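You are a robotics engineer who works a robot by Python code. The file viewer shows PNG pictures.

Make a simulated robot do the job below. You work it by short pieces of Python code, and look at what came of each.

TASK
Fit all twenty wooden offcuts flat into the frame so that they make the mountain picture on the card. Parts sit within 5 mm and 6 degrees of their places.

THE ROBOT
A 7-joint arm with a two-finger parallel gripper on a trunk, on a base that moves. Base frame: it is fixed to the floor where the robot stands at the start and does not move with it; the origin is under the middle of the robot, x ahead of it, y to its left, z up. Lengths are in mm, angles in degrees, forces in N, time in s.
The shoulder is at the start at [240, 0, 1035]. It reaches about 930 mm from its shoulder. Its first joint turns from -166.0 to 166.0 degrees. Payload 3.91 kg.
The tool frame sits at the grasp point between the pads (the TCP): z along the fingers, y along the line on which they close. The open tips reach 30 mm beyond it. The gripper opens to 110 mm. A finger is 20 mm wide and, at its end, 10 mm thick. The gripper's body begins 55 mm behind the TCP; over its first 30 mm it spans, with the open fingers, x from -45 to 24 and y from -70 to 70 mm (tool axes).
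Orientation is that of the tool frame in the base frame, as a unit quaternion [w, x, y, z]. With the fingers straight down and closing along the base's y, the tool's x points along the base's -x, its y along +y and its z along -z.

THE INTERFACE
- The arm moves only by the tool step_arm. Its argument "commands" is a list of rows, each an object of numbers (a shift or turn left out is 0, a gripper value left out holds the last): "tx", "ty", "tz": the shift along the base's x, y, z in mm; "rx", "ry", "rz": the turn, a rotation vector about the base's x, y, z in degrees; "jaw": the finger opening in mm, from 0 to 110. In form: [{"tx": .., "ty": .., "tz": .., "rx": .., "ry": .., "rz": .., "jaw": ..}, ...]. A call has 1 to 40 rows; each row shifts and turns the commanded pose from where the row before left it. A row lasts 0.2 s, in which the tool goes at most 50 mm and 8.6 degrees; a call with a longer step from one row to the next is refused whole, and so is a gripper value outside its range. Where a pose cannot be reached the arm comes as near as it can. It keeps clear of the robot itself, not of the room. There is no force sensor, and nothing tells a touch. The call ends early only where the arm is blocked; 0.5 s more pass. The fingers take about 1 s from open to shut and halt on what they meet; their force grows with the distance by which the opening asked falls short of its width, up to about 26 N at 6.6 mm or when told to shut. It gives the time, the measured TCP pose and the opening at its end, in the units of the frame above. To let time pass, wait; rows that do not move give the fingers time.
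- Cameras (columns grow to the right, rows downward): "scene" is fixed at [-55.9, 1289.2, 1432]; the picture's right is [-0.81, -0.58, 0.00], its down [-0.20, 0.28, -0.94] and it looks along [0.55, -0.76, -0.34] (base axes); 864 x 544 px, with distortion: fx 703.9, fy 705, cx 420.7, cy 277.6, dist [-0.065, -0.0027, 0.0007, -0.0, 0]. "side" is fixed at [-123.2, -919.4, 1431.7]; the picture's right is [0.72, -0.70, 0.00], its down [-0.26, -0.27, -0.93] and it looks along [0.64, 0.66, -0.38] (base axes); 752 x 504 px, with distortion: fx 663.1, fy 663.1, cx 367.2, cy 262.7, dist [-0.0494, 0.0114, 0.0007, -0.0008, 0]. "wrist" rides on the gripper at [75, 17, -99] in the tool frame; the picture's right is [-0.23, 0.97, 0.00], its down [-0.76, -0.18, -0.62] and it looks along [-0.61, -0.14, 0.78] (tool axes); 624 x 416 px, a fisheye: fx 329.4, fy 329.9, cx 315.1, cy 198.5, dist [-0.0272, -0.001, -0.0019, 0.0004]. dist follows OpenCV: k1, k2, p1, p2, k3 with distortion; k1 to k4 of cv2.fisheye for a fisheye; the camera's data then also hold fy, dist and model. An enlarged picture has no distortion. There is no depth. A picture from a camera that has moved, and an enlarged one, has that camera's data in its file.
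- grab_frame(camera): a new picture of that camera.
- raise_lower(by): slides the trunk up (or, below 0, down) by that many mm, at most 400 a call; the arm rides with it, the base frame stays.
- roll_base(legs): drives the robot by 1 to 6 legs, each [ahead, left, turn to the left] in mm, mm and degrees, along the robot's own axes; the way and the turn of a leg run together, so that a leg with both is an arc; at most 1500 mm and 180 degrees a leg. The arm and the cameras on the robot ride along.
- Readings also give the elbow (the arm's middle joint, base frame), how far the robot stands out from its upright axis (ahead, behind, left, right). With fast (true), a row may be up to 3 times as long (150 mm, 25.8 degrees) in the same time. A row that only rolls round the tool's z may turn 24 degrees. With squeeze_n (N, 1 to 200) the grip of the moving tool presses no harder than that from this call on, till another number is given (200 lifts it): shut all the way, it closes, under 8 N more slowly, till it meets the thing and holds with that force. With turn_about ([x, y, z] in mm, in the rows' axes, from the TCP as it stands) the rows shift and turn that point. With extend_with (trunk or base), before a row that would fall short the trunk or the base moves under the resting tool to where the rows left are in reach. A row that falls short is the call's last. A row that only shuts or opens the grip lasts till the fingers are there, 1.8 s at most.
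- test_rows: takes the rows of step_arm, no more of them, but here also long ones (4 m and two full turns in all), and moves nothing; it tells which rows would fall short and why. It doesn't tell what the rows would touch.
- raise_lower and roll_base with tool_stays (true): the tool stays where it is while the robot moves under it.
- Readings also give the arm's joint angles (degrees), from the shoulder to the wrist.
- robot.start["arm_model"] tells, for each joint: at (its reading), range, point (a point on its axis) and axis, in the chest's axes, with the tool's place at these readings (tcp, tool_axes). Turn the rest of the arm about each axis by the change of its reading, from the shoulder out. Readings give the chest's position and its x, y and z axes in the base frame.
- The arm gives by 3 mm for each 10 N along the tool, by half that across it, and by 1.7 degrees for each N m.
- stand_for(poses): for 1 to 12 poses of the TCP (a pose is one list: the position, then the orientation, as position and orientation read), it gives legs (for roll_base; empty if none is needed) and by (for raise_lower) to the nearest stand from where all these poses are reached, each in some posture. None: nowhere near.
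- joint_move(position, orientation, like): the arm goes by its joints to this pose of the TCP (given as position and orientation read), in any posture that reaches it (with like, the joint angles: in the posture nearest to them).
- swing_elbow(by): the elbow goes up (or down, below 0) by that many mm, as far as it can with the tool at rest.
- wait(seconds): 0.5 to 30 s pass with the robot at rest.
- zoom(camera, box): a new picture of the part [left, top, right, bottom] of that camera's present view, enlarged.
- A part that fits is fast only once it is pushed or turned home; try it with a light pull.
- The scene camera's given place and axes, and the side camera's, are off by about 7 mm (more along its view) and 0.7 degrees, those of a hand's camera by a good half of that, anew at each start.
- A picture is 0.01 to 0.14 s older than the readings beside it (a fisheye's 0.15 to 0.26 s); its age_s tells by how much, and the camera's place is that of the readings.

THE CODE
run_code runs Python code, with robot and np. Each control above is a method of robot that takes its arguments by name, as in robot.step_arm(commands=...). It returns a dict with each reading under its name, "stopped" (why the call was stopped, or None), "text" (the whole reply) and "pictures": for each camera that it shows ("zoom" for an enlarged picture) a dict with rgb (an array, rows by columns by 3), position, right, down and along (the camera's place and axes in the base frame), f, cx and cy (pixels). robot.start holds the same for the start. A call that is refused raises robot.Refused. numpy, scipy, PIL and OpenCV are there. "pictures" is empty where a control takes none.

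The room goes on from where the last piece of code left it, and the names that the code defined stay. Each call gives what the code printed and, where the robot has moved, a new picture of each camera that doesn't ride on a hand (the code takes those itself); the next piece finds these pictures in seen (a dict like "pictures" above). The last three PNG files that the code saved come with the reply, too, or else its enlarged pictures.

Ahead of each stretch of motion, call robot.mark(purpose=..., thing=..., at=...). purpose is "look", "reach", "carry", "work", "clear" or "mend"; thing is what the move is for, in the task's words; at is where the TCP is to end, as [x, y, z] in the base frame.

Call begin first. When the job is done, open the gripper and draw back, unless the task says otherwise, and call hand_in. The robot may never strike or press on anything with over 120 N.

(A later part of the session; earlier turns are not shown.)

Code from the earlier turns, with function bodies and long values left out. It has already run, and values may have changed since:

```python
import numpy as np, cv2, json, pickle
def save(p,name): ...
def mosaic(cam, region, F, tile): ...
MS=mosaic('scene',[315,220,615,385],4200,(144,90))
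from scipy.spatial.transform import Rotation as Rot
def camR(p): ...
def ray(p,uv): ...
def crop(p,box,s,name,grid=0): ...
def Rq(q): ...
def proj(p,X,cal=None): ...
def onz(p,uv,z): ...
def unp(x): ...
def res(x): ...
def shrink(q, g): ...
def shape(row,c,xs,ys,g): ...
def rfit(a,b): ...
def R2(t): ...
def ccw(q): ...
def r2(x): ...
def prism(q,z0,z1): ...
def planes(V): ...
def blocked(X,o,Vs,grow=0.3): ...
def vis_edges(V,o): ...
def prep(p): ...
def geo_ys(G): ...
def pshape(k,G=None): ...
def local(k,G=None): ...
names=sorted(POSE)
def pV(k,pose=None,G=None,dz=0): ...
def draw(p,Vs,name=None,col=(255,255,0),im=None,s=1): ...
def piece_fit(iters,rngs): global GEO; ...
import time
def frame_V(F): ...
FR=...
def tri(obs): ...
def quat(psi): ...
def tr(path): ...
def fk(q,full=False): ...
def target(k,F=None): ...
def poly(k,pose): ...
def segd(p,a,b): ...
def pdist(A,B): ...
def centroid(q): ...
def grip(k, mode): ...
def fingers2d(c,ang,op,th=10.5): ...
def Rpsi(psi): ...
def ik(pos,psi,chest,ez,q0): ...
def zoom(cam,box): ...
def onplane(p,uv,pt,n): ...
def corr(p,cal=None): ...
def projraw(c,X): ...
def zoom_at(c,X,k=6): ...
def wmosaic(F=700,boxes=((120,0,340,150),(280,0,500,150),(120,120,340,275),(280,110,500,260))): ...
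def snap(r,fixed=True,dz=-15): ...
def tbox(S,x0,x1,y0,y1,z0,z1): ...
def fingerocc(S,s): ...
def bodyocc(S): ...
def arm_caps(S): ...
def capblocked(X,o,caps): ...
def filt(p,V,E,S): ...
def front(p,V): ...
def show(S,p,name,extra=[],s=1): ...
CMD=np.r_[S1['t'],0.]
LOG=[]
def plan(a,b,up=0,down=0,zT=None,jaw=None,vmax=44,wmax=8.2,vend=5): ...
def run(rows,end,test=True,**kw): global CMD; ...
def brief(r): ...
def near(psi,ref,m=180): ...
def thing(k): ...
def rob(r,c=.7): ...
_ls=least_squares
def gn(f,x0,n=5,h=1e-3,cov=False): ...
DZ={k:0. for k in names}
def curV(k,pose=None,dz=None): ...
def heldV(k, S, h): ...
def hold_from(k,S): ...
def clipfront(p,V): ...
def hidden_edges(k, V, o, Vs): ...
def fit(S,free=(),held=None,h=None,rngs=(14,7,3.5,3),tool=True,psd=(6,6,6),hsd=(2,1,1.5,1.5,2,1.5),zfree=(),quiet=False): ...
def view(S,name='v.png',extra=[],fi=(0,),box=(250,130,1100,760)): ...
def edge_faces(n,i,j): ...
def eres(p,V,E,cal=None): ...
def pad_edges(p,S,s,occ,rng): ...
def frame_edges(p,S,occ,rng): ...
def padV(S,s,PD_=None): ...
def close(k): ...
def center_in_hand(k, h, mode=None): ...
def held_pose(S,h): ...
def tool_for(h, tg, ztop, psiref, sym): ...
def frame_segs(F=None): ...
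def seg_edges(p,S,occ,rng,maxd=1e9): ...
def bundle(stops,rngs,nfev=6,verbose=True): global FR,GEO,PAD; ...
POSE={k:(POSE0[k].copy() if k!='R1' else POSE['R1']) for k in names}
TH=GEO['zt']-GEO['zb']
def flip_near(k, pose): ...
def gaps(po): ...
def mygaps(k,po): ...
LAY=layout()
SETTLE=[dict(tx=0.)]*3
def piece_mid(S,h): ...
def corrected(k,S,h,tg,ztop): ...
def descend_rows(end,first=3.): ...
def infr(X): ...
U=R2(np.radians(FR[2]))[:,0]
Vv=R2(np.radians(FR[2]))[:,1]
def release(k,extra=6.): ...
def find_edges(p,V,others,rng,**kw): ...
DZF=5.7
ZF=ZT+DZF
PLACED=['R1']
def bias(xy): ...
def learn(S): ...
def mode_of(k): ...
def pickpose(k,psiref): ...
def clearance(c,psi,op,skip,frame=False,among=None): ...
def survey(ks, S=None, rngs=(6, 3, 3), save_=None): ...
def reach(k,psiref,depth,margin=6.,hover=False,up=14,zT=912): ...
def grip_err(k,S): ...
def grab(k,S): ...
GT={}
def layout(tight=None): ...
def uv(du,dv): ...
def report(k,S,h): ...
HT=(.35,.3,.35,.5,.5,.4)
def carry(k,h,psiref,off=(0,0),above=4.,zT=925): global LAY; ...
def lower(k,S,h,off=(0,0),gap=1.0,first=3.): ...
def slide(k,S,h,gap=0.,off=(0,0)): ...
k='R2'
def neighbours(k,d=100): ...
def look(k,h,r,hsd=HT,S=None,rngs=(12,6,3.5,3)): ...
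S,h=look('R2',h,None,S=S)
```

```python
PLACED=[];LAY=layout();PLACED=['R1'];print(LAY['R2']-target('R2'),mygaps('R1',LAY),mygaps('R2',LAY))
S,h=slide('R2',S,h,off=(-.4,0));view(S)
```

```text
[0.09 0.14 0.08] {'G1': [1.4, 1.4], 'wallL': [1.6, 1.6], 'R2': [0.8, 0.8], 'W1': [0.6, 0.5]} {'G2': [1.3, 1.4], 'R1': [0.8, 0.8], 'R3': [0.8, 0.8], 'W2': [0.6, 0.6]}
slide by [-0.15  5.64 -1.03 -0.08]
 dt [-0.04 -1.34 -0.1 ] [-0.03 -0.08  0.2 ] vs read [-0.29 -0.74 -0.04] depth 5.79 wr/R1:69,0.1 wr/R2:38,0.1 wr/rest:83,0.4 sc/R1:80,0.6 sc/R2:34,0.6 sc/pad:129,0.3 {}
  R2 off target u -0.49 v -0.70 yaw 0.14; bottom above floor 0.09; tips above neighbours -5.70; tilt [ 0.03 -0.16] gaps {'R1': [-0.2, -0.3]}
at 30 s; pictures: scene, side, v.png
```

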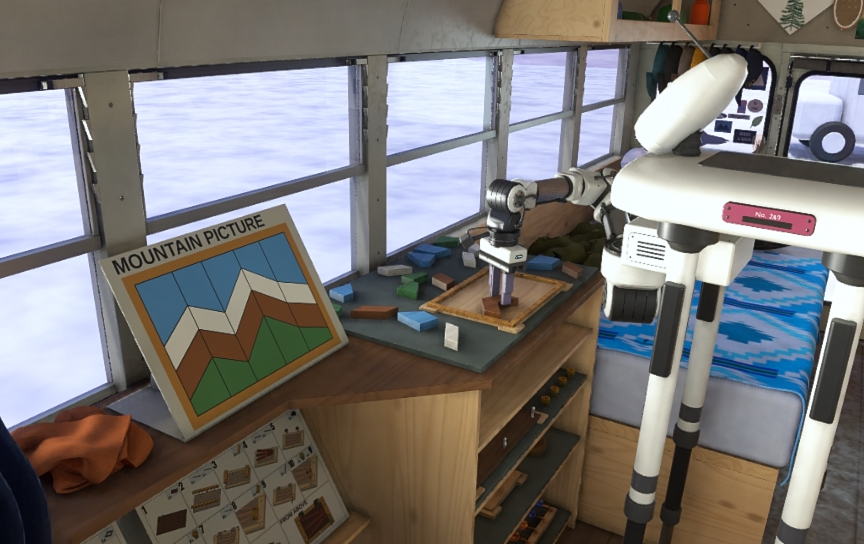

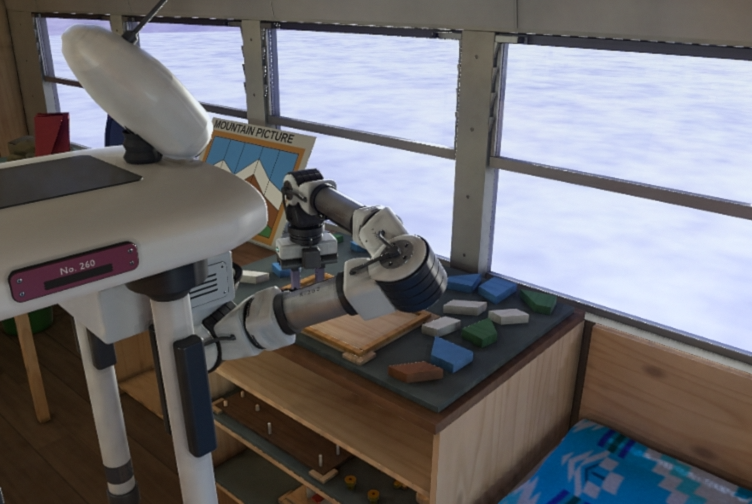

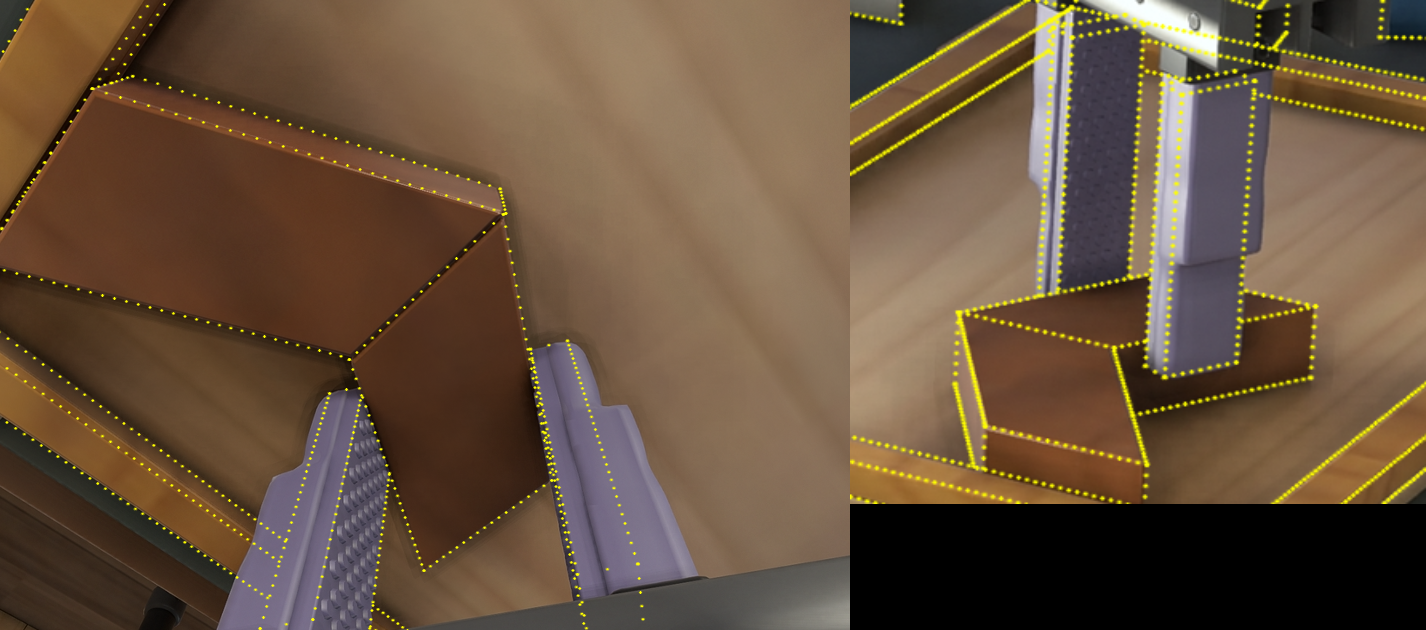

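```python
def finish(k,S,h,extra=6.):
    m,th=piece_mid(S,h);POSE[k]=np.r_[m[:2],th]
    w=grip(k,mode_of(k))[2];low=S['t'][2]-30<ZF+.3
    if low:
        cl=clearance(S['t'][:2],CMD[3],w+extra,k,among=PLACED) if PLACED else [];print('finger clearance',cl);assert not cl or cl[0][0]>.5
    robot.mark(purpose='clear',thing=thing(k),at=CMD[:3].tolist())
    r=robot.step_arm(commands=[dict(jaw=float(w+extra)),dict(tx=0.)])
    if r['stopped']:raise Exception(r['text'])
    DZ[k]=DZF;PLACED.append(k);S=snap(r);p0=POSE[k].copy();nb=neighbours(k,85)
    fit(S,free=nb,psd=(.8,.8,.8),quiet=True,rngs=(12,6,3.5,3))
    po={a:flip_near(a,POSE[a]) for a in PLACED};d=po[k]-target(k)
    print('released',k,'shift',POSE[k]-p0,'from nominal u %.1f v %.1f yaw %.1f'%(d[:2]@U,d[:2]@Vv,d[2]),mygaps(k,po),{a:b for a,b in S['q'].items() if a[1]==k})
    return S
S=finish('R2',S,h)
k='R3';S=reach(k,-148,7);Sg,h=grab(k,S)
S,h=carry(k,h,-48,off=(4,0))
S,h=lower(k,S,h,off=(3.5,0));view(S)
```

```text
finger clearance [(9.2, 'R1')]
released R2 shift [-0.07 -0.07 -0.11] from nominal u -0.6 v -0.7 yaw 0.1 {'R1': [-0.1, -0.2]} {('wr', 'R2'): (59, 0.34), ('sc', 'R2'): (39, 0.39)}
reach R3 finger clearance [(40.6, 'B2'), (61.0, 'G2')] rows 12
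t 33.7 cmd [ 817.45  218.04  873.58 -147.82] read-cmd [ 1.45 -0.44 -1.68] [-0.11 -0.03 -0.02] op 42.5 j [17.3, 111.2, -85.5, 90.2, -68.8, 94.2, 42.5] elbow [690.8, -118.1, 1033.4] chest z 905.8
 tool-cmd [-0.2   0.1  -1.52] [ 0.05 -0.1  -0.05] | vs read [-1.18  0.27 -0.35] sd [0.13 0.16 0.28] wr/rest:53,0.3 wr/R3:105,0.1 sc/R3:126,0.4 sc/pad:81,0.9
  R3 [818.07 217.3   -6.26] moved [0.24 0.05 0.16] sd [0.18 0.18 0.16] 
grip error x 0.2 y 1.1 depth 7.4 yaw 0.2
closed 29.6 expected 30.4 in hand [ 0.37 -0.06 22.62] depth 7.38 (77, 0.32)
target gaps {'R2': [0.9, 0.8], 'G3': [1.4, 1.3], 'R4': [0.8, 0.9], 'W3': [0.6, 0.5]} from nominal [-0.3   0.67  0.03]
carry rows 18
t 39.5 cmd [643.36 -45.83 899.96 -47.26] read-cmd [-0.96  0.63 -1.66] [-0.15 -0.06 -0.13] op 29.6 j [71.6, 106.0, -57.7, 134.2, -55.8, 100.2, -62.4] elbow [493.4, -366.9, 1021.8] chest z 903.7
 dt [-0.83 -0.79 -0.92] [-0.01  0.01  0.08] vs read [ 0.81 -0.84  1.11] depth 7.23 wr/rest:210,0.4 wr/R2:59,0.4 wr/R3:77,0.2 sc/R2:64,0.7 sc/R3:87,0.7 sc/pad:130,0.7 {'R2': [-0.5, 0.0, 0.3]}
  R3 off target u 3.96 v -1.52 yaw 0.13; bottom above floor 21.07; tips above neighbours 13.83; tilt [-0.22 -0.08] gaps {'R2': [4.9, 4.8]}
lower by [  1.48   0.57 -20.07  -0.13]
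 dt [-0.84 -0.76  0.33] [-0.02  0.04  0.23] vs read [-0.15 -1.14 -0.21] depth 7.08 wr/rest:145,0.4 wr/R2:58,0.3 wr/R3:55,0.4 sc/R2:64,0.8 sc/R3:52,0.5 sc/pad:132,0.5 {}
  R3 off target u 3.53 v -0.05 yaw 0.24; bottom above floor 2.10; tips above neighbours -4.98; tilt [-0.36 -0.02] gaps {'R2': [4.7, 4.5]}
at 41 s; pictures: scene, side, v.png
```

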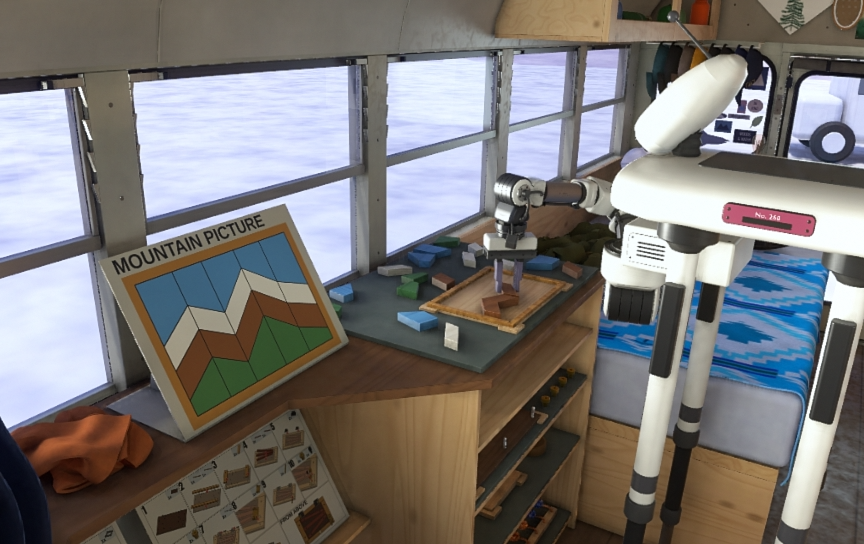

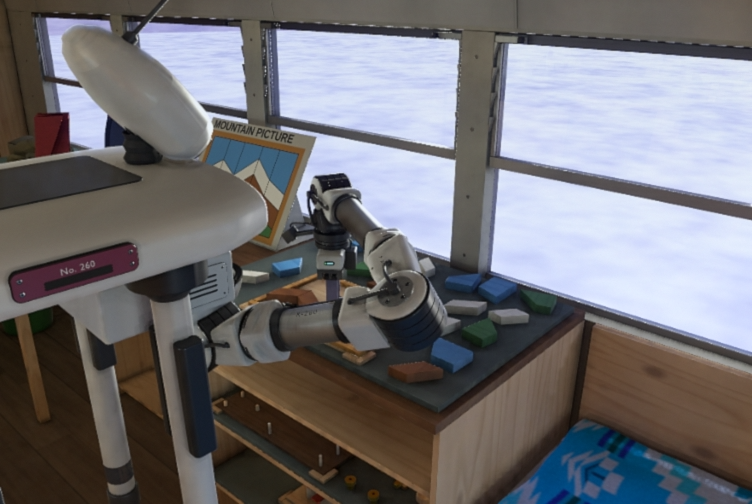

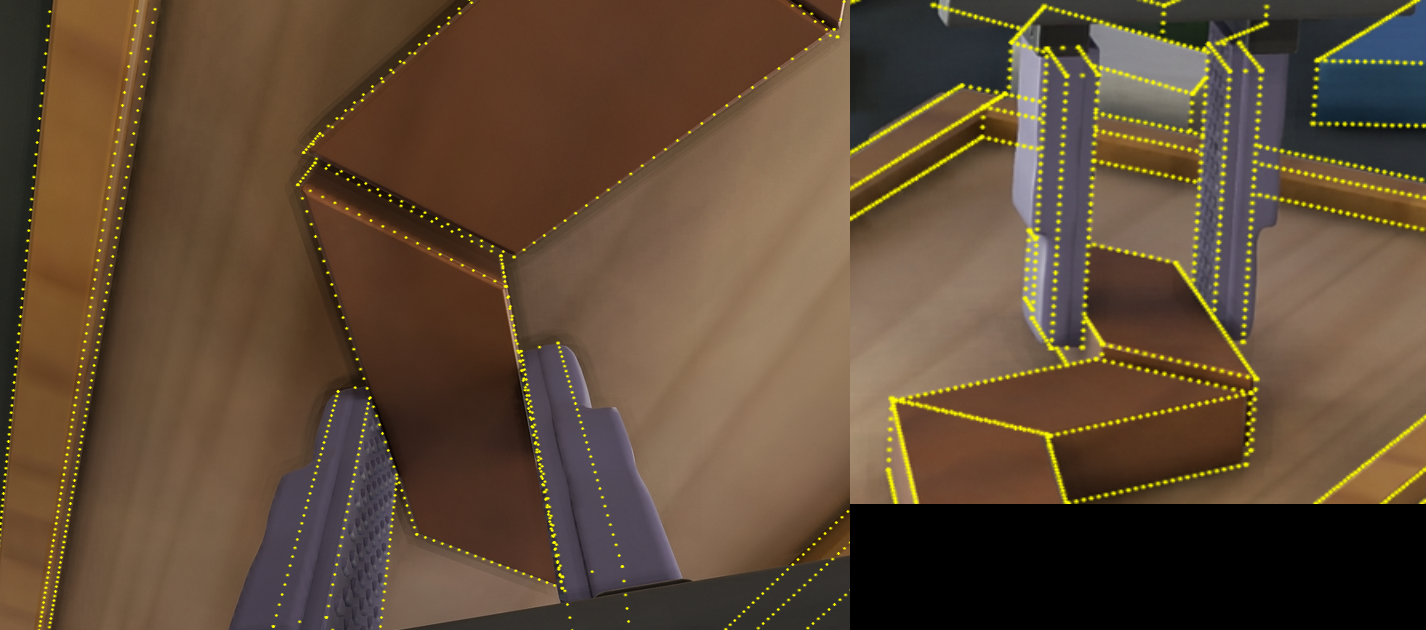

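```python
def carry(k,h,psiref,off=(0,0),above=4.,zT=925,low=None):
    global LAY
    LAY=layout();print('target gaps',mygaps(k,LAY),'from nominal',LAY[k]-target(k))
    tg=LAY[k].copy();tg[:2]+=uv(*off)
    if low is not None:above=low-TH
    end=tool_for(h,tg,ZF+TH+above,psiref,k[0] in 'WR');end-=bias(end)
    robot.mark(purpose='carry',thing=thing(k),at=(end[:3]-[0,0,TH+above]).tolist())
    rows,Q=plan(CMD,end,up=22,down=max(14,14-above),zT=zT)
    r=run(rows+SETTLE,end);print('carry rows',len(rows));brief(r)
    S,h=look(k,h,r);learn(S);return S,h
def off_target(k,S,h):
    m,th=piece_mid(S,h);d=m[:2]-LAY[k][:2];return np.array([d@U,d@Vv,near(th-LAY[k][2],0),m[2]+TH/2-ZF])
S,h=slide('R3',S,h);e=off_target('R3',S,h);assert np.abs(e).max()<1.1
S=finish('R3',S,h)
k='R4';S=reach(k,-31,7);Sg,h=grab(k,S)
S,h=carry(k,h,-122,off=(5,0),low=2.);view(S)
```

```text
slide by [-0.2   3.52 -2.1  -0.24]
 dt [-0.14 -0.95  0.15] [-0.04  0.03  0.15] vs read [ 0.4  -1.15 -0.08] depth 7.05 wr/rest:142,1.3 wr/R2:59,0.3 wr/R3:55,0.3 sc/R2:64,0.9 sc/R3:33,0.4 sc/pad:131,0.4 {'R2': [0.3, -0.1, -0.2]}
  R3 off target u 0.27 v 0.66 yaw -0.05; bottom above floor -0.21; tips above neighbours -7.27; tilt [-0.49  0.02] gaps {'R2': [1.3, 1.1]}
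finger clearance [(18.2, 'R2'), (54.4, 'R1')]
released R3 shift [0.42 0.06 0.  ] from nominal u -0.5 v 0.8 yaw -0.0 {'R2': [1.4, 1.0]} {('wr', 'R3'): (90, 0.93), ('sc', 'R3'): (50, 0.11)}
reach R4 finger clearance [(28.8, 'B1'), (110.0, 'W5')] rows 12
t 46.3 cmd [ 597.76 -300.87  873.    -30.34] read-cmd [ 1.04 -1.53  0.2 ] [ 0.05 -0.25 -0.15] op 43.5 j [113.9, 104.7, -67.3, 126.9, -64.5, 98.1, -131.6] elbow [253.4, -380.5, 1011.3] chest z 905.5
 tool-cmd [ 1.33 -1.28 -0.68] [ 0.09 -0.22 -0.18] | vs read [ 1.18  0.27 -0.04] sd [0.19 0.2  0.31] wr/rest:42,0.4 wr/R4:95,0.2 sc/R4:101,0.5 sc/pad:136,0.6 si/R4:100,0.5 si/pad:82,0.2
  R4 [ 597.68 -301.24    5.65] moved [-0.12  0.12 -0.2 ] sd [0.17 0.2  0.19] 
grip error x 1.7 y -0.0 depth 7.2 yaw 0.0
closed 30.7 expected 31.5 in hand [ 1.73 -0.05 23.02] depth 6.98 (73, 0.22)
target gaps {'R3': [0.8, 0.8], 'G4': [1.4, 1.4], 'R5': [1.6, 1.6], 'W4': [0.6, 0.6]} from nominal [0.86 0.74 0.02]
carry rows 18
t 52.0 cmd [ 652.92 -103.91  880.62 -122.23] read-cmd [0.48 1.21 1.48] [ 0.06 -0.1  -0.13] op 30.8 j [83.4, 108.2, -63.0, 133.7, -58.3, 95.4, -1.4] elbow [429.8, -383.4, 1033.1] chest z 905.2
 dt [ 0.9 -0.2  0.4] [-0.02 -0.17 -0.01] vs read [ 0.13 -1.55 -0.19] depth 6.70 wr/rest:136,0.4 wr/R3:90,0.4 wr/R4:59,0.5 sc/R3:81,0.7 sc/R4:58,0.5 sc/pad:90,0.9 {'R3': [0.1, 0.2, -0.5]}
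  R4 off target u 4.33 v 1.09 yaw -0.04; bottom above floor 2.53; tips above neighbours -4.18; tilt [-0.07 -0.35] gaps {'R3': [5.0, 5.3]}
at 52 s; pictures: scene, side, v.png
```

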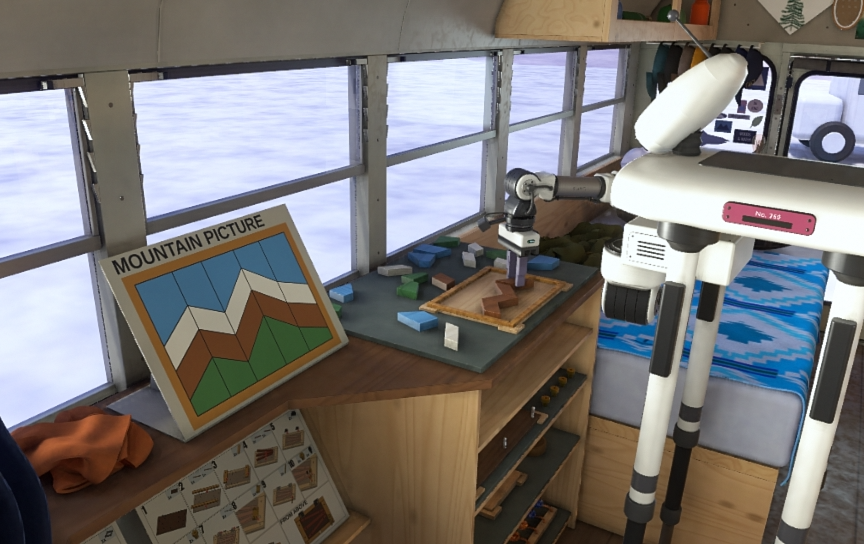

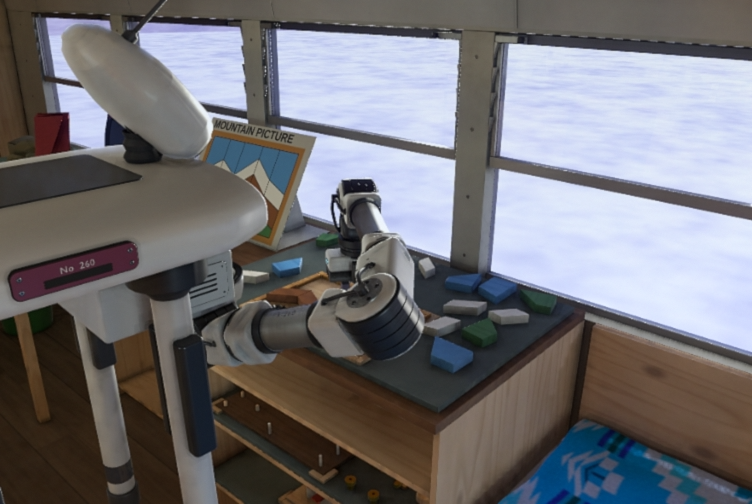

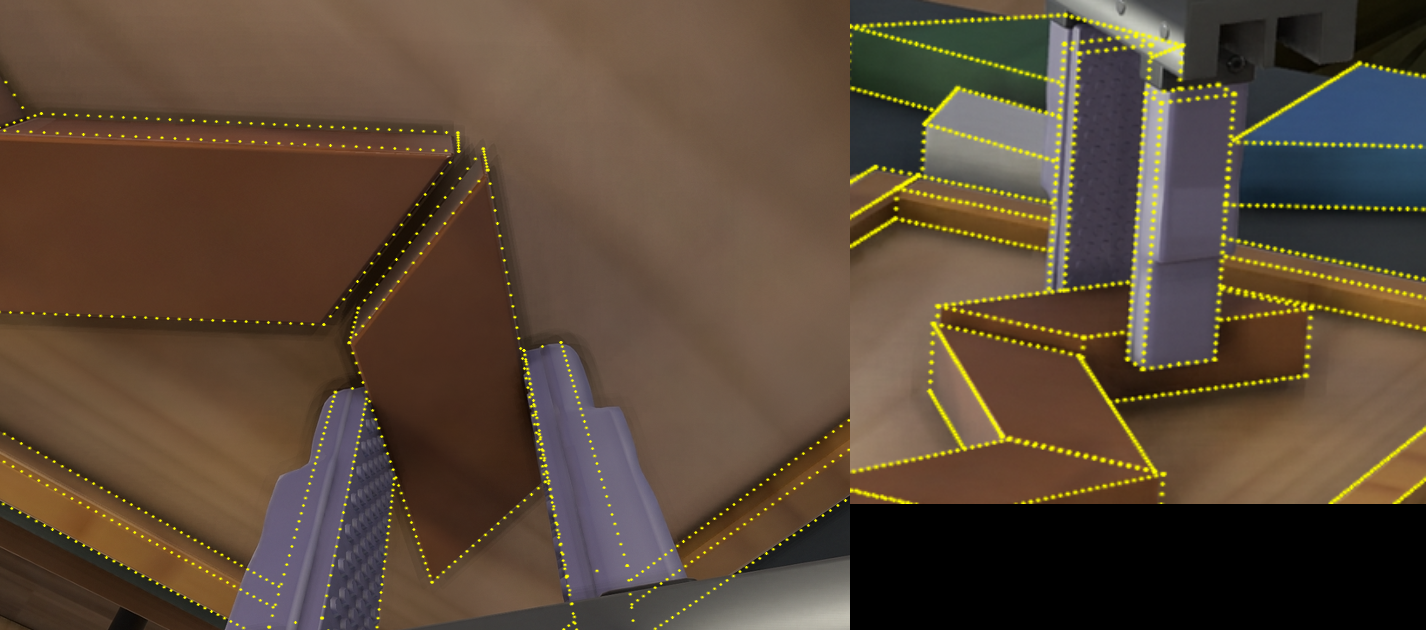

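```python
LAY=layout();print(LAY['R4']-target('R4'))
S,h=slide('R4',S,h,off=(-.3,0));e=off_target('R4',S,h);print(e);assert np.abs(e).max()<1.1
S=finish('R4',S,h)
k='R5';S=reach(k,-20,7);Sg,h=grab(k,S)
S,h=carry(k,h,-108,above=2.5);view(S)
```

```text
[ 0.85  0.74 -0.04]
slide by [-1.42  4.55 -2.53 -0.02]
 dt [ 0.89 -0.61  0.69] [ 0.02 -0.05 -0.06] vs read [-0.06 -1.53 -0.61] depth 6.53 wr/rest:129,0.5 wr/R3:90,0.4 wr/R4:59,0.4 sc/R3:81,0.9 sc/R4:57,0.3 sc/pad:91,0.7 {}
  R4 off target u 0.05 v -0.09 yaw -0.04; bottom above floor 0.12; tips above neighbours -6.41; tilt [ 0.2  -0.43] gaps {'R3': [1.0, 1.3]}
[ 0.05 -0.09 -0.04  0.12]
finger clearance [(13.4, 'R3'), (63.4, 'R2')]
released R4 shift [-0.07  0.14  0.25] from nominal u -0.8 v 0.7 yaw 0.2 {'R3': [0.7, 1.2]} {('wr', 'R4'): (80, 0.47), ('sc', 'R4'): (49, 0.05)}
reach R5 finger clearance [(29.0, 'G5'), (32.0, 'G1')] rows 18
t 58.4 cmd [806.06 -28.62 873.06 -19.45] read-cmd [ 0.64 -1.38 -0.76] [0.13 0.09 0.22] op 48.7 j [53.9, 104.5, -74.1, 108.2, -71.0, 100.0, -102.7] elbow [589.6, -312.9, 1002.8] chest z 905.0
 tool-cmd [ 1.6  -1.78 -1.38] [-0.08  0.1   0.32] | vs read [ 1.27 -0.21 -0.33] sd [0.08 0.17 0.21] wr/rest:207,0.5 wr/R5:91,0.4 sc/R5:79,0.3 sc/pad:136,1.4
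  R5 [ 807.11  -28.89 -177.99] moved [ 0.53 -0.05 -0.02] sd [0.15 0.18 0.23] 
grip error x 1.0 y 1.3 depth 7.8 yaw -0.3
closed 35.8 expected 36.5 in hand [ 1.43 -0.   22.3 ] depth 7.70 (70, 0.39)
target gaps {'R4': [1.6, 1.6], 'G5': [1.4, 1.4], 'wallR': [1.6, 1.6], 'W5': [0.6, 0.6]} from nominal [0.53 0.17 0.05]
carry rows 16
t 63.7 cmd [ 626.09 -155.49  898.   -107.49] read-cmd [ 0.41  1.19 -0.3 ] [-0.02 -0.16  0.08] op 35.8 j [96.2, 109.5, -59.5, 133.8, -54.9, 96.5, -27.7] elbow [352.8, -385.2, 1041.6] chest z 905.5
 dt [ 1.15 -0.68 -0.11] [ 0.03 -0.03  0.3 ] vs read [ 0.71 -1.86 -0.03] depth 7.23 wr/rest:179,0.8 wr/R4:55,0.2 wr/R5:70,0.2 sc/R4:71,0.6 sc/R5:95,0.5 sc/pad:128,0.4 {}
  R5 off target u 0.16 v 0.74 yaw 0.37; bottom above floor 19.93; tips above neighbours 12.70; tilt [-0.02  0.14] gaps {'R4': [1.8, 2.1], 'wallR': [1.2, 1.5]}
at 64 s; pictures: scene, side, v.png
```

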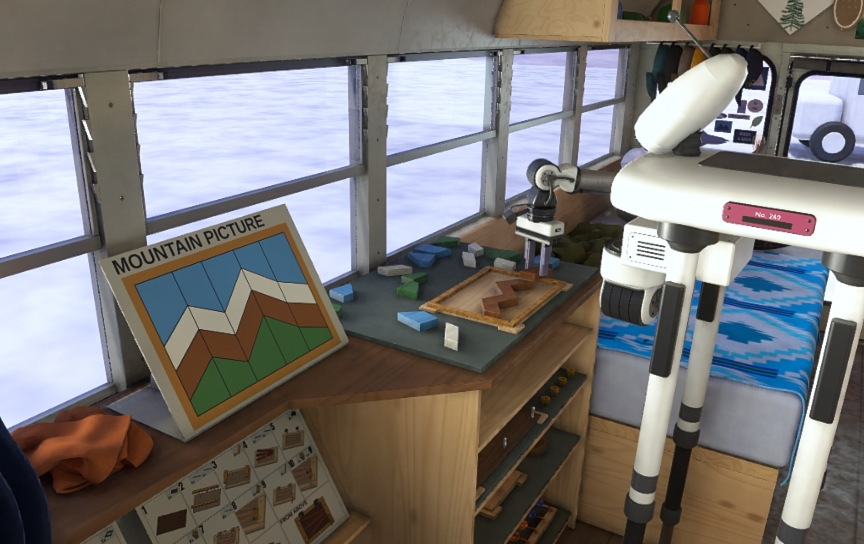

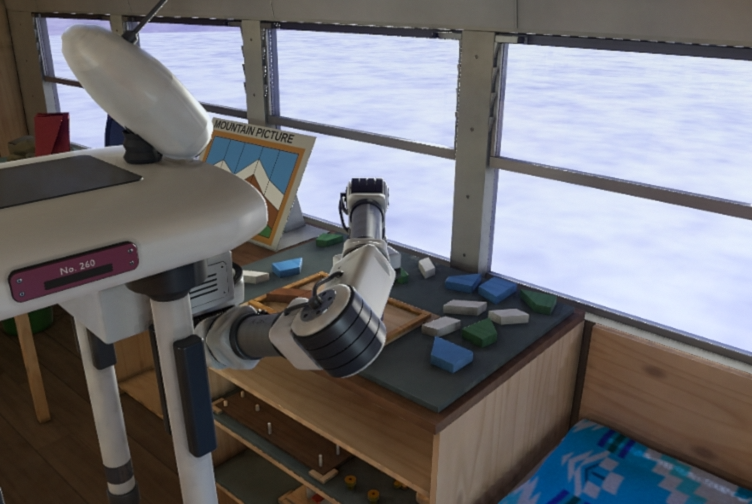

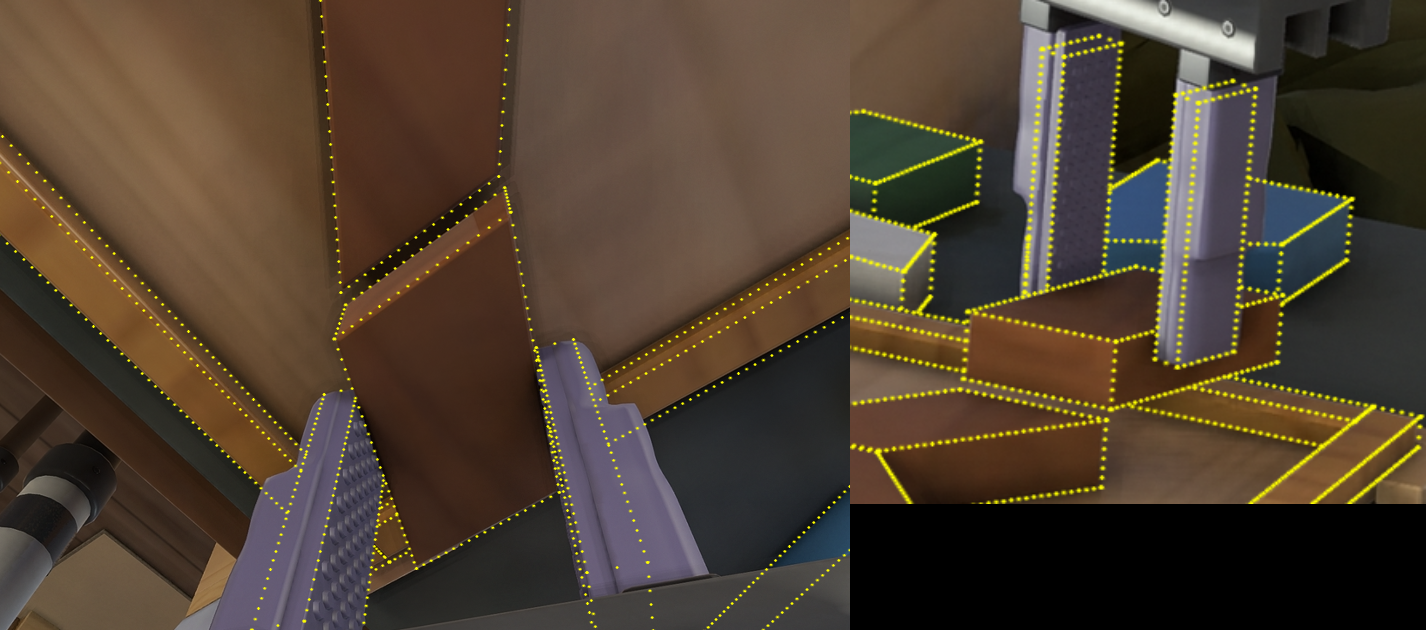

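```python
def frame_check(S):
    p=zoom_at('scene',np.r_[FR[:2],845],5);occ=[curV(a) for a in names if a!=S.get('held')]+fingerocc(S,1)+fingerocc(S,-1)+bodyocc(S)+([heldV(S['held'],S,S['h'])] if S.get('held') else [])
    out=[]
    for im in(p,MS):
        ob=seg_edges(im,S if im is p else None,occ,4)
        def f(x):
            F=FR.copy();F[:3]+=x;sg=frame_segs(F);return np.concatenate([rob(eres(im,sg[a][0],E),1.5) for a,V,E in ob])
        out.append(gn(f,np.zeros(3)))
    return out[0]-out[1]
print('frame moved',frame_check(S))
def staged(k,S,h,stages):
    # stages: (height of the bottom above the floor, du, dv)
    rows=[];cur=CMD.copy()
    for z,du,dv in stages:
        tg=LAY[k].copy();tg[:2]+=uv(du,dv);e=corrected(k,S,h,tg,ZF+z);d=e-cur;n=max(1,int(np.ceil(abs(d[2])/6.5)))
        rows+=[dict(tx=float(d[0]/n),ty=float(d[1]/n),tz=float(d[2]/n),rz=float(d[3]/n)) for i in range(n)];cur=e
    r=run(rows+SETTLE,cur);S,h=look(k,h,r);learn(S);return S,h
S,h=staged('R5',S,h,[(19,.5,0),(15,.5,0),(12,-.8,0),(5,-.8,0),(.6,0,0)]);view(S)
```

```text
frame moved [ 0.41  0.59 -0.02]
 dt [ 1.11 -0.86  0.33] [ 0.25 -0.11  0.14] vs read [ 0.69 -0.98  0.43] depth 7.14 wr/rest:144,0.2 wr/R4:55,0.2 wr/R5:55,0.1 sc/R4:72,0.5 sc/R5:50,0.6 sc/pad:128,0.2 {'R4': [0.2, -0.7, 0.0]}
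  R5 off target u 0.03 v -0.08 yaw -0.18; bottom above floor 0.95; tips above neighbours -6.19; tilt [0.08 0.24] gaps {'R4': [1.3, 1.2], 'wallR': [1.6, 1.5]}
at 66 s; pictures: scene, side, v.png
```

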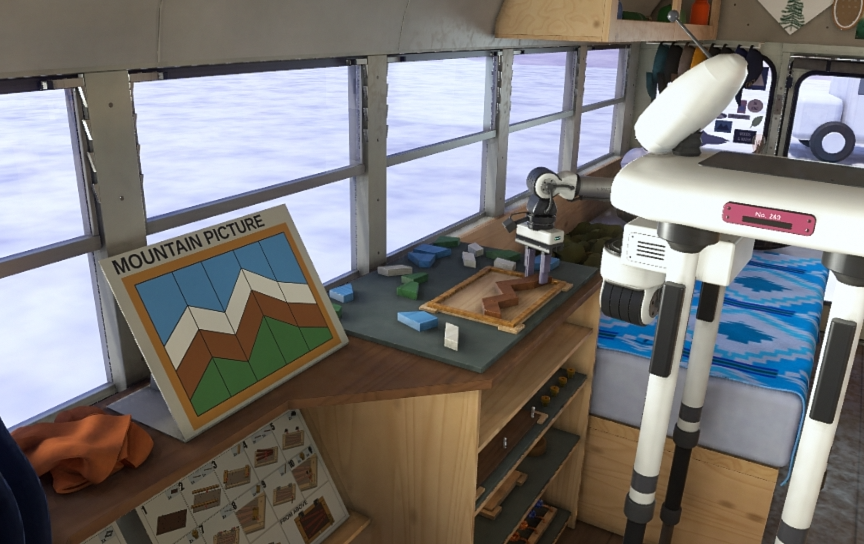

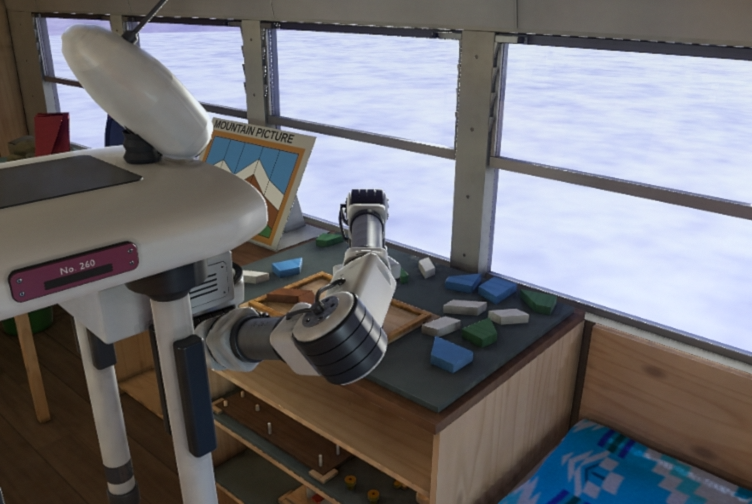

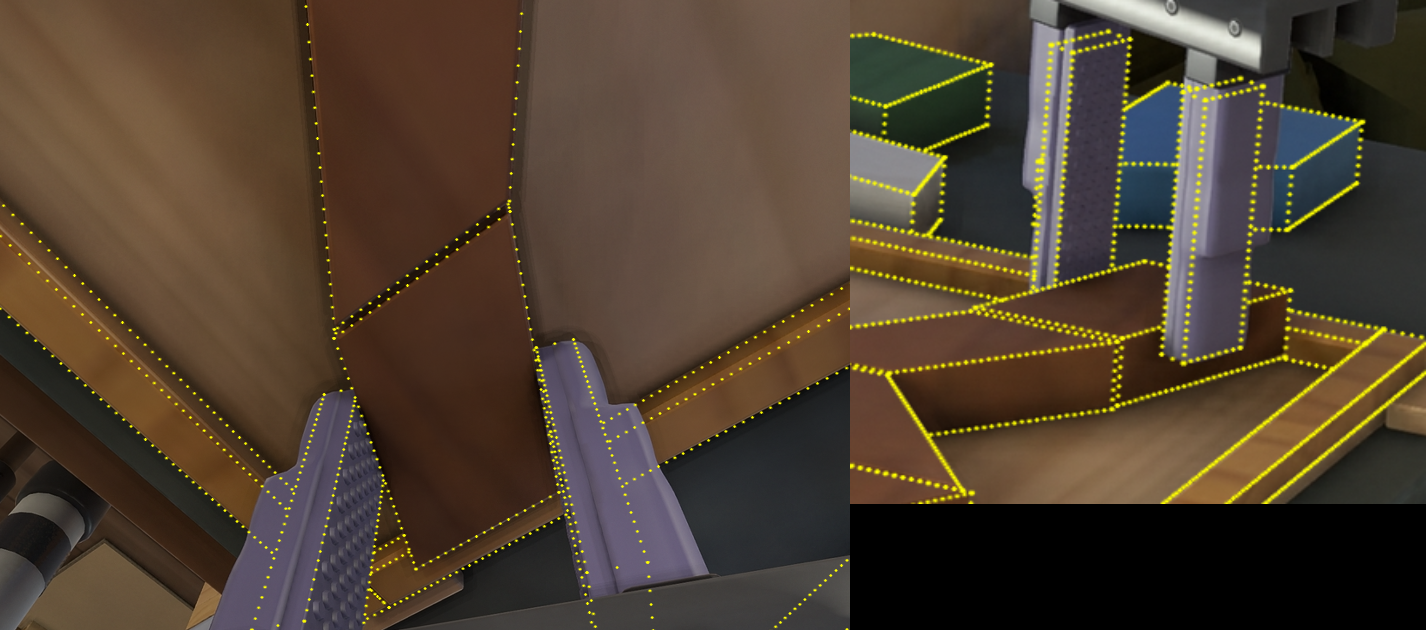

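```python
def fit(S,free=(),held=None,h=None,rngs=(14,7,3.5,3),tool=True,psd=(6,6,6),hsd=(2,1,1.5,1.5,2,1.5),zfree=(),quiet=False,fsd=(.25,.25,.06)):
    ims=[S['w']]+S['fix'];t0=S['t0'];R0=S['R0'];P0={k:POSE[k].copy() for k in free};h0=h;tilt={k:np.zeros(3) for k in zfree};F0=FR[:3].copy()
    def pieceV(k,pose,tl=None):
        V=curV(k,pose)
        if tl is not None:
            c=V.mean(0);V=(V-c)@Rot.from_rotvec(np.radians([tl[1],tl[2],0])).as_matrix().T+c+[0,0,tl[0]]
        return V
    for rng in rngs:
        Vs={k:pieceV(k,POSE[k],tilt.get(k)) for k in names if k!=held}
        if held:Vs[held]=heldV(held,S,h)
        cen={k:V.mean(0) for k,V in Vs.items()};FV=frame_V(FR);ob=[]
        for p in ims:
            wr=p['cam']=='wrist';o=corr(p)[1];rg=rng if wr else max(3,rng*.6)
            occ=fingerocc(S,1)+fingerocc(S,-1)+([] if wr else bodyocc(S))
            vis=[k for k in names if front(p,Vs[k])]
            for k in vis:
                if not wr and k not in free and k!=held:continue
                if wr and (np.linalg.norm(cen[k]-S['t'])>230 or (k in PLACED and k not in free)):continue
                if k=='G2' and p['cam']=='scene' and DZ[k]==0 and np.linalg.norm(cen[k][:2]-[900,268])<30:continue
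                oth=[Vs[a] for a in names if a!=k and np.linalg.norm(cen[a]-cen[k])<130]+FV+occ
                E=filt(p,Vs[k],find_edges(p,Vs[k],oth,rg,step=2.5),S)
                if len(E) and DZ[k]+(k==held)>0:
                    V=Vs[k];X=V[E[:,0].astype(int)]+E[:,2:3]*(V[E[:,1].astype(int)]-V[E[:,0].astype(int)]);ok=np.ones(len(E),bool)
                    for a in names:
                        if a!=k and (DZ[a]>0 or a==held) and np.linalg.norm(cen[a]-cen[k])<110:
                            pl=planes(Vs[a]);ok&=(X@pl[:,:3].T-pl[:,3]).max(1)>2.5
                    if not wr or rng>4:E=E[ok]
                    else:E[~ok,7]*=.6
                if len(E):ob.append((p,k,E))
            for a,V,E in seg_edges(p,S,[Vs[a] for a in vis]+occ,rg if wr else 3,maxd=260 if wr else 400):ob.append((p,a,E))
            if not wr and tool:
                for s in(1,-1):
                    E=pad_edges(p,S,s,[Vs[a] for a in vis if np.linalg.norm(cen[a]-S['t'])<130],rg)
                    if len(E):E[:,7]*=.4;ob.append((p,('pad',s),E))
        ts,Rs=S['t'].copy(),S['R'].copy();hs=h;nf=len(free)
        x0=np.r_[np.zeros(6),np.concatenate([np.zeros(0)]+[POSE[k] for k in free]),np.zeros(6 if held else 0),np.concatenate([np.zeros(0)]+[tilt[k] for k in zfree]),FR[:3]]
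        sg0=[a for a,b in frame_segs()];Fs=FR[:3].copy();VC={}
        def un(x):
            if tool:S['t']=ts+x[:3];S['R']=Rot.from_rotvec(np.radians(x[3:6])).as_matrix()@Rs
            po={k:x[6+3*i:9+3*i] for i,k in enumerate(free)};hh=None;n=6+3*nf
            if held:
                d=x[n:n+6];hh=(Rot.from_rotvec(np.radians(d[3:])).as_matrix()@hs[0],hs[1]+d[:3]);n+=6
            return po,hh,{k:x[n+3*i:n+3+3*i] for i,k in enumerate(zfree)}
        def f(x,parts=False):
            po,hh,tl=un(x);V=dict(Vs)
            for k in free:
                key=(k,tuple(po[k]),tuple(tl.get(k,())))
                if key not in VC:VC[key]=pieceV(k,po[k],tl.get(k))
                V[k]=VC[key]
            Rf=Rot.from_euler('z',x[-1]-Fs[2],degrees=True).as_matrix()
            for a,U_ in enumerate(sg0):V[a]=(U_-np.r_[Fs[:2],0])@Rf.T+np.r_[x[-3:-1],0]
            if held:V[held]=heldV(held,S,hh)
            r=[eres(p,padV(S,k[1]) if isinstance(k,tuple) else V[k],E) for p,k,E in ob]
            if parts:return r
            r=[rob(np.concatenate([np.zeros(1)]+r),max(1.,rng/3))/2.5]
            r+=[(S['t']-t0)/1.0,Rot.from_matrix(S['R']@R0.T).as_rotvec(degrees=True)/.15] if tool else [x[:6]]
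            r+=[(po[k]-P0[k])/(psd[k] if isinstance(psd,dict) else psd) for k in free]+[tl[k]/3 for k in zfree]+[(x[-3:]-F0)/fsd]
            if held:r+=[np.r_[hh[1]-h0[1],Rot.from_matrix(hh[0]@h0[0].T).as_rotvec(degrees=True)]/hsd]
            return np.concatenate(r)
        x,sd=gn(f,x0,4,cov=True);po,h,tilt=un(x);FR[:3]=x[-3:]
        for k in free:POSE[k]=po[k].copy()
    rr=f(x,True);S['h']=h;S['held']=held;S['tilt']=tilt;q={};S['sdx']=sd
    for a,o_ in zip(rr,ob):
        key=(o_[0]['cam'][:2],o_[1] if isinstance(o_[1],str) and(o_[1] in free or o_[1]==held) else 'pad' if isinstance(o_[1],tuple) else 'rest' if isinstance(o_[1],str) else 'F');q.setdefault(key,[]).append(np.abs(a/o_[2][:,7]))
    S['q']={a:(len(np.concatenate(b)),round(float(np.median(np.concatenate(b))),2)) for a,b in q.items()}
    S['dt']=S['t']-CMD[:3];S['dr']=Rot.from_matrix(S['R']@Rpsi(CMD[3]).T).as_rotvec(degrees=True)
    if np.abs(FR[:2]-F0[:2]).max()>.2:print('  frame shift',FR[:3]-F0)
    if not quiet:
        print(' dt',S['dt'],S['dr'],'vs read',S['t']-t0,' '.join('%s/%s:%d,%.1f'%(*a,*b) for a,b in S['q'].items()))
        for i,k in enumerate(free):print(' ',k,'moved',POSE[k]-P0[k],tilt.get(k,''))
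    return h
def neighbours(k,d=100):return [a for a in PLACED if np.linalg.norm(POSE[a][:2]-target(k)[:2])<max(d,125)]
def look(k,h,r,hsd=HT,S=None,rngs=(10,5,3,3)):
    S=S or snap(r);nb=neighbours(k,85);P0={a:POSE[a].copy() for a in nb}
    h=fit(S,held=k,h=h,hsd=hsd,free=nb,psd=(.4,.4,.4),quiet=True,rngs=rngs)
    print(' dt',S['dt'],S['dr'],'vs read',S['t']-S['t0'],'depth %.2f'%(30-h[1][2]),' '.join('%s/%s:%d,%.1f'%(*a,*b) for a,b in S['q'].items() if a[1] in(k,'F','pad') or (b[1]>1 and b[0]>15)),{a:(POSE[a]-P0[a]).round(1).tolist() for a in nb if np.abs(POSE[a]-P0[a]).max()>.3})
    report(k,S,h);return S,h
FR[:2]+=[.41,.59]
for a in PLACED:POSE[a][:2]+=[.2,.3]
LAY['R5'][:2]+=[.41,.59]
t=time.time();S,h=look('R5',h,None,S=S);print(time.time()-t,FR)
e=off_target('R5',S,h)
end=CMD+[0,0,-max(0,e[3]),0];r=run([dict(tz=float(end[2]-CMD[2]))],end);S['t'][2]-=e[3]
S=finish('R5',S,h)
def status():
    po={a:flip_near(a,POSE[a]) for a in PLACED}
    print({k:[round(float(v),1) for v in((po[k]-target(k))[:2]@U,(po[k]-target(k))[:2]@Vv,(po[k]-target(k))[2])] for k in PLACED})
status();LAY=layout();print({k:mygaps(k,LAY) for k in('G1','G2','G3','G4','G5')})
```

```text
frame shift [-0.2  -0.42 -0.05]
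 dt [ 1.22 -0.72 -0.05] [ 0.28 -0.15  0.09] vs read [ 0.79 -0.84  0.05] depth 7.20 wr/R5:55,0.1 wr/F:119,0.5 sc/R3:60,1.2 sc/R5:35,0.8 sc/F:363,0.4 sc/pad:129,0.4 si/F:39,0.1 {'R3': [-0.6, -0.6, -0.1]}
  R5 off target u 0.40 v -0.37 yaw -0.25; bottom above floor 0.63; tips above neighbours -6.58; tilt [0.07 0.31] gaps {'R4': [1.4, 1.2], 'wallR': [1.7, 1.6]}
2.081533670425415 [660.17 -41.63 -86.1  278.83 182.87  12.53 845.85 837.5 ]
finger clearance [(15.7, 'R4'), (79.6, 'R3')]
released R5 shift [-0.12 -0.18 -0.1 ] from nominal u -0.1 v 0.5 yaw -0.2 {'R4': [1.4, 1.1], 'wallR': [1.7, 1.5]} {('wr', 'R5'): (76, 0.12), ('sc', 'R5'): (43, 0.38)}
{'R1': [0.4, -0.4, 0.3], 'R2': [-1.0, -1.2, 0.5], 'R3': [-0.5, -0.1, -0.9], 'R4': [-0.3, 0.8, 0.1], 'R5': [-0.1, 0.5, -0.2]}
{'G1': {'wallL': [0.9, 0.8], 'wallB': [0.7, 0.8], 'G2': [0.8, 1.0], 'R1': [0.6, 0.8]}, 'G2': {'G1': [0.8, 1.0], 'wallB': [0.6, 0.9], 'G3': [1.7, 1.4], 'R2': [0.6, 0.8]}, 'G3': {'G2': [1.7, 1.4], 'wallB': [1.6, 1.3], 'G4': [1.2, 1.3], 'R3': [2.0, 1.1]}, 'G4': {'G3': [1.2, 1.3], 'wallB': [1.6, 1.4], 'G5': [1.4, 1.5], 'R4': [1.3, 1.6]}, 'G5': {'G4': [1.4, 1.5], 'wallR': [0.9, 0.9], 'wallB': [1.4, 1.3], 'R5': [1.4, 1.3]}}
at 68 s; pictures: scene, side, 366_zoom.png, 367_zoom.png, 368_zoom.png
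```

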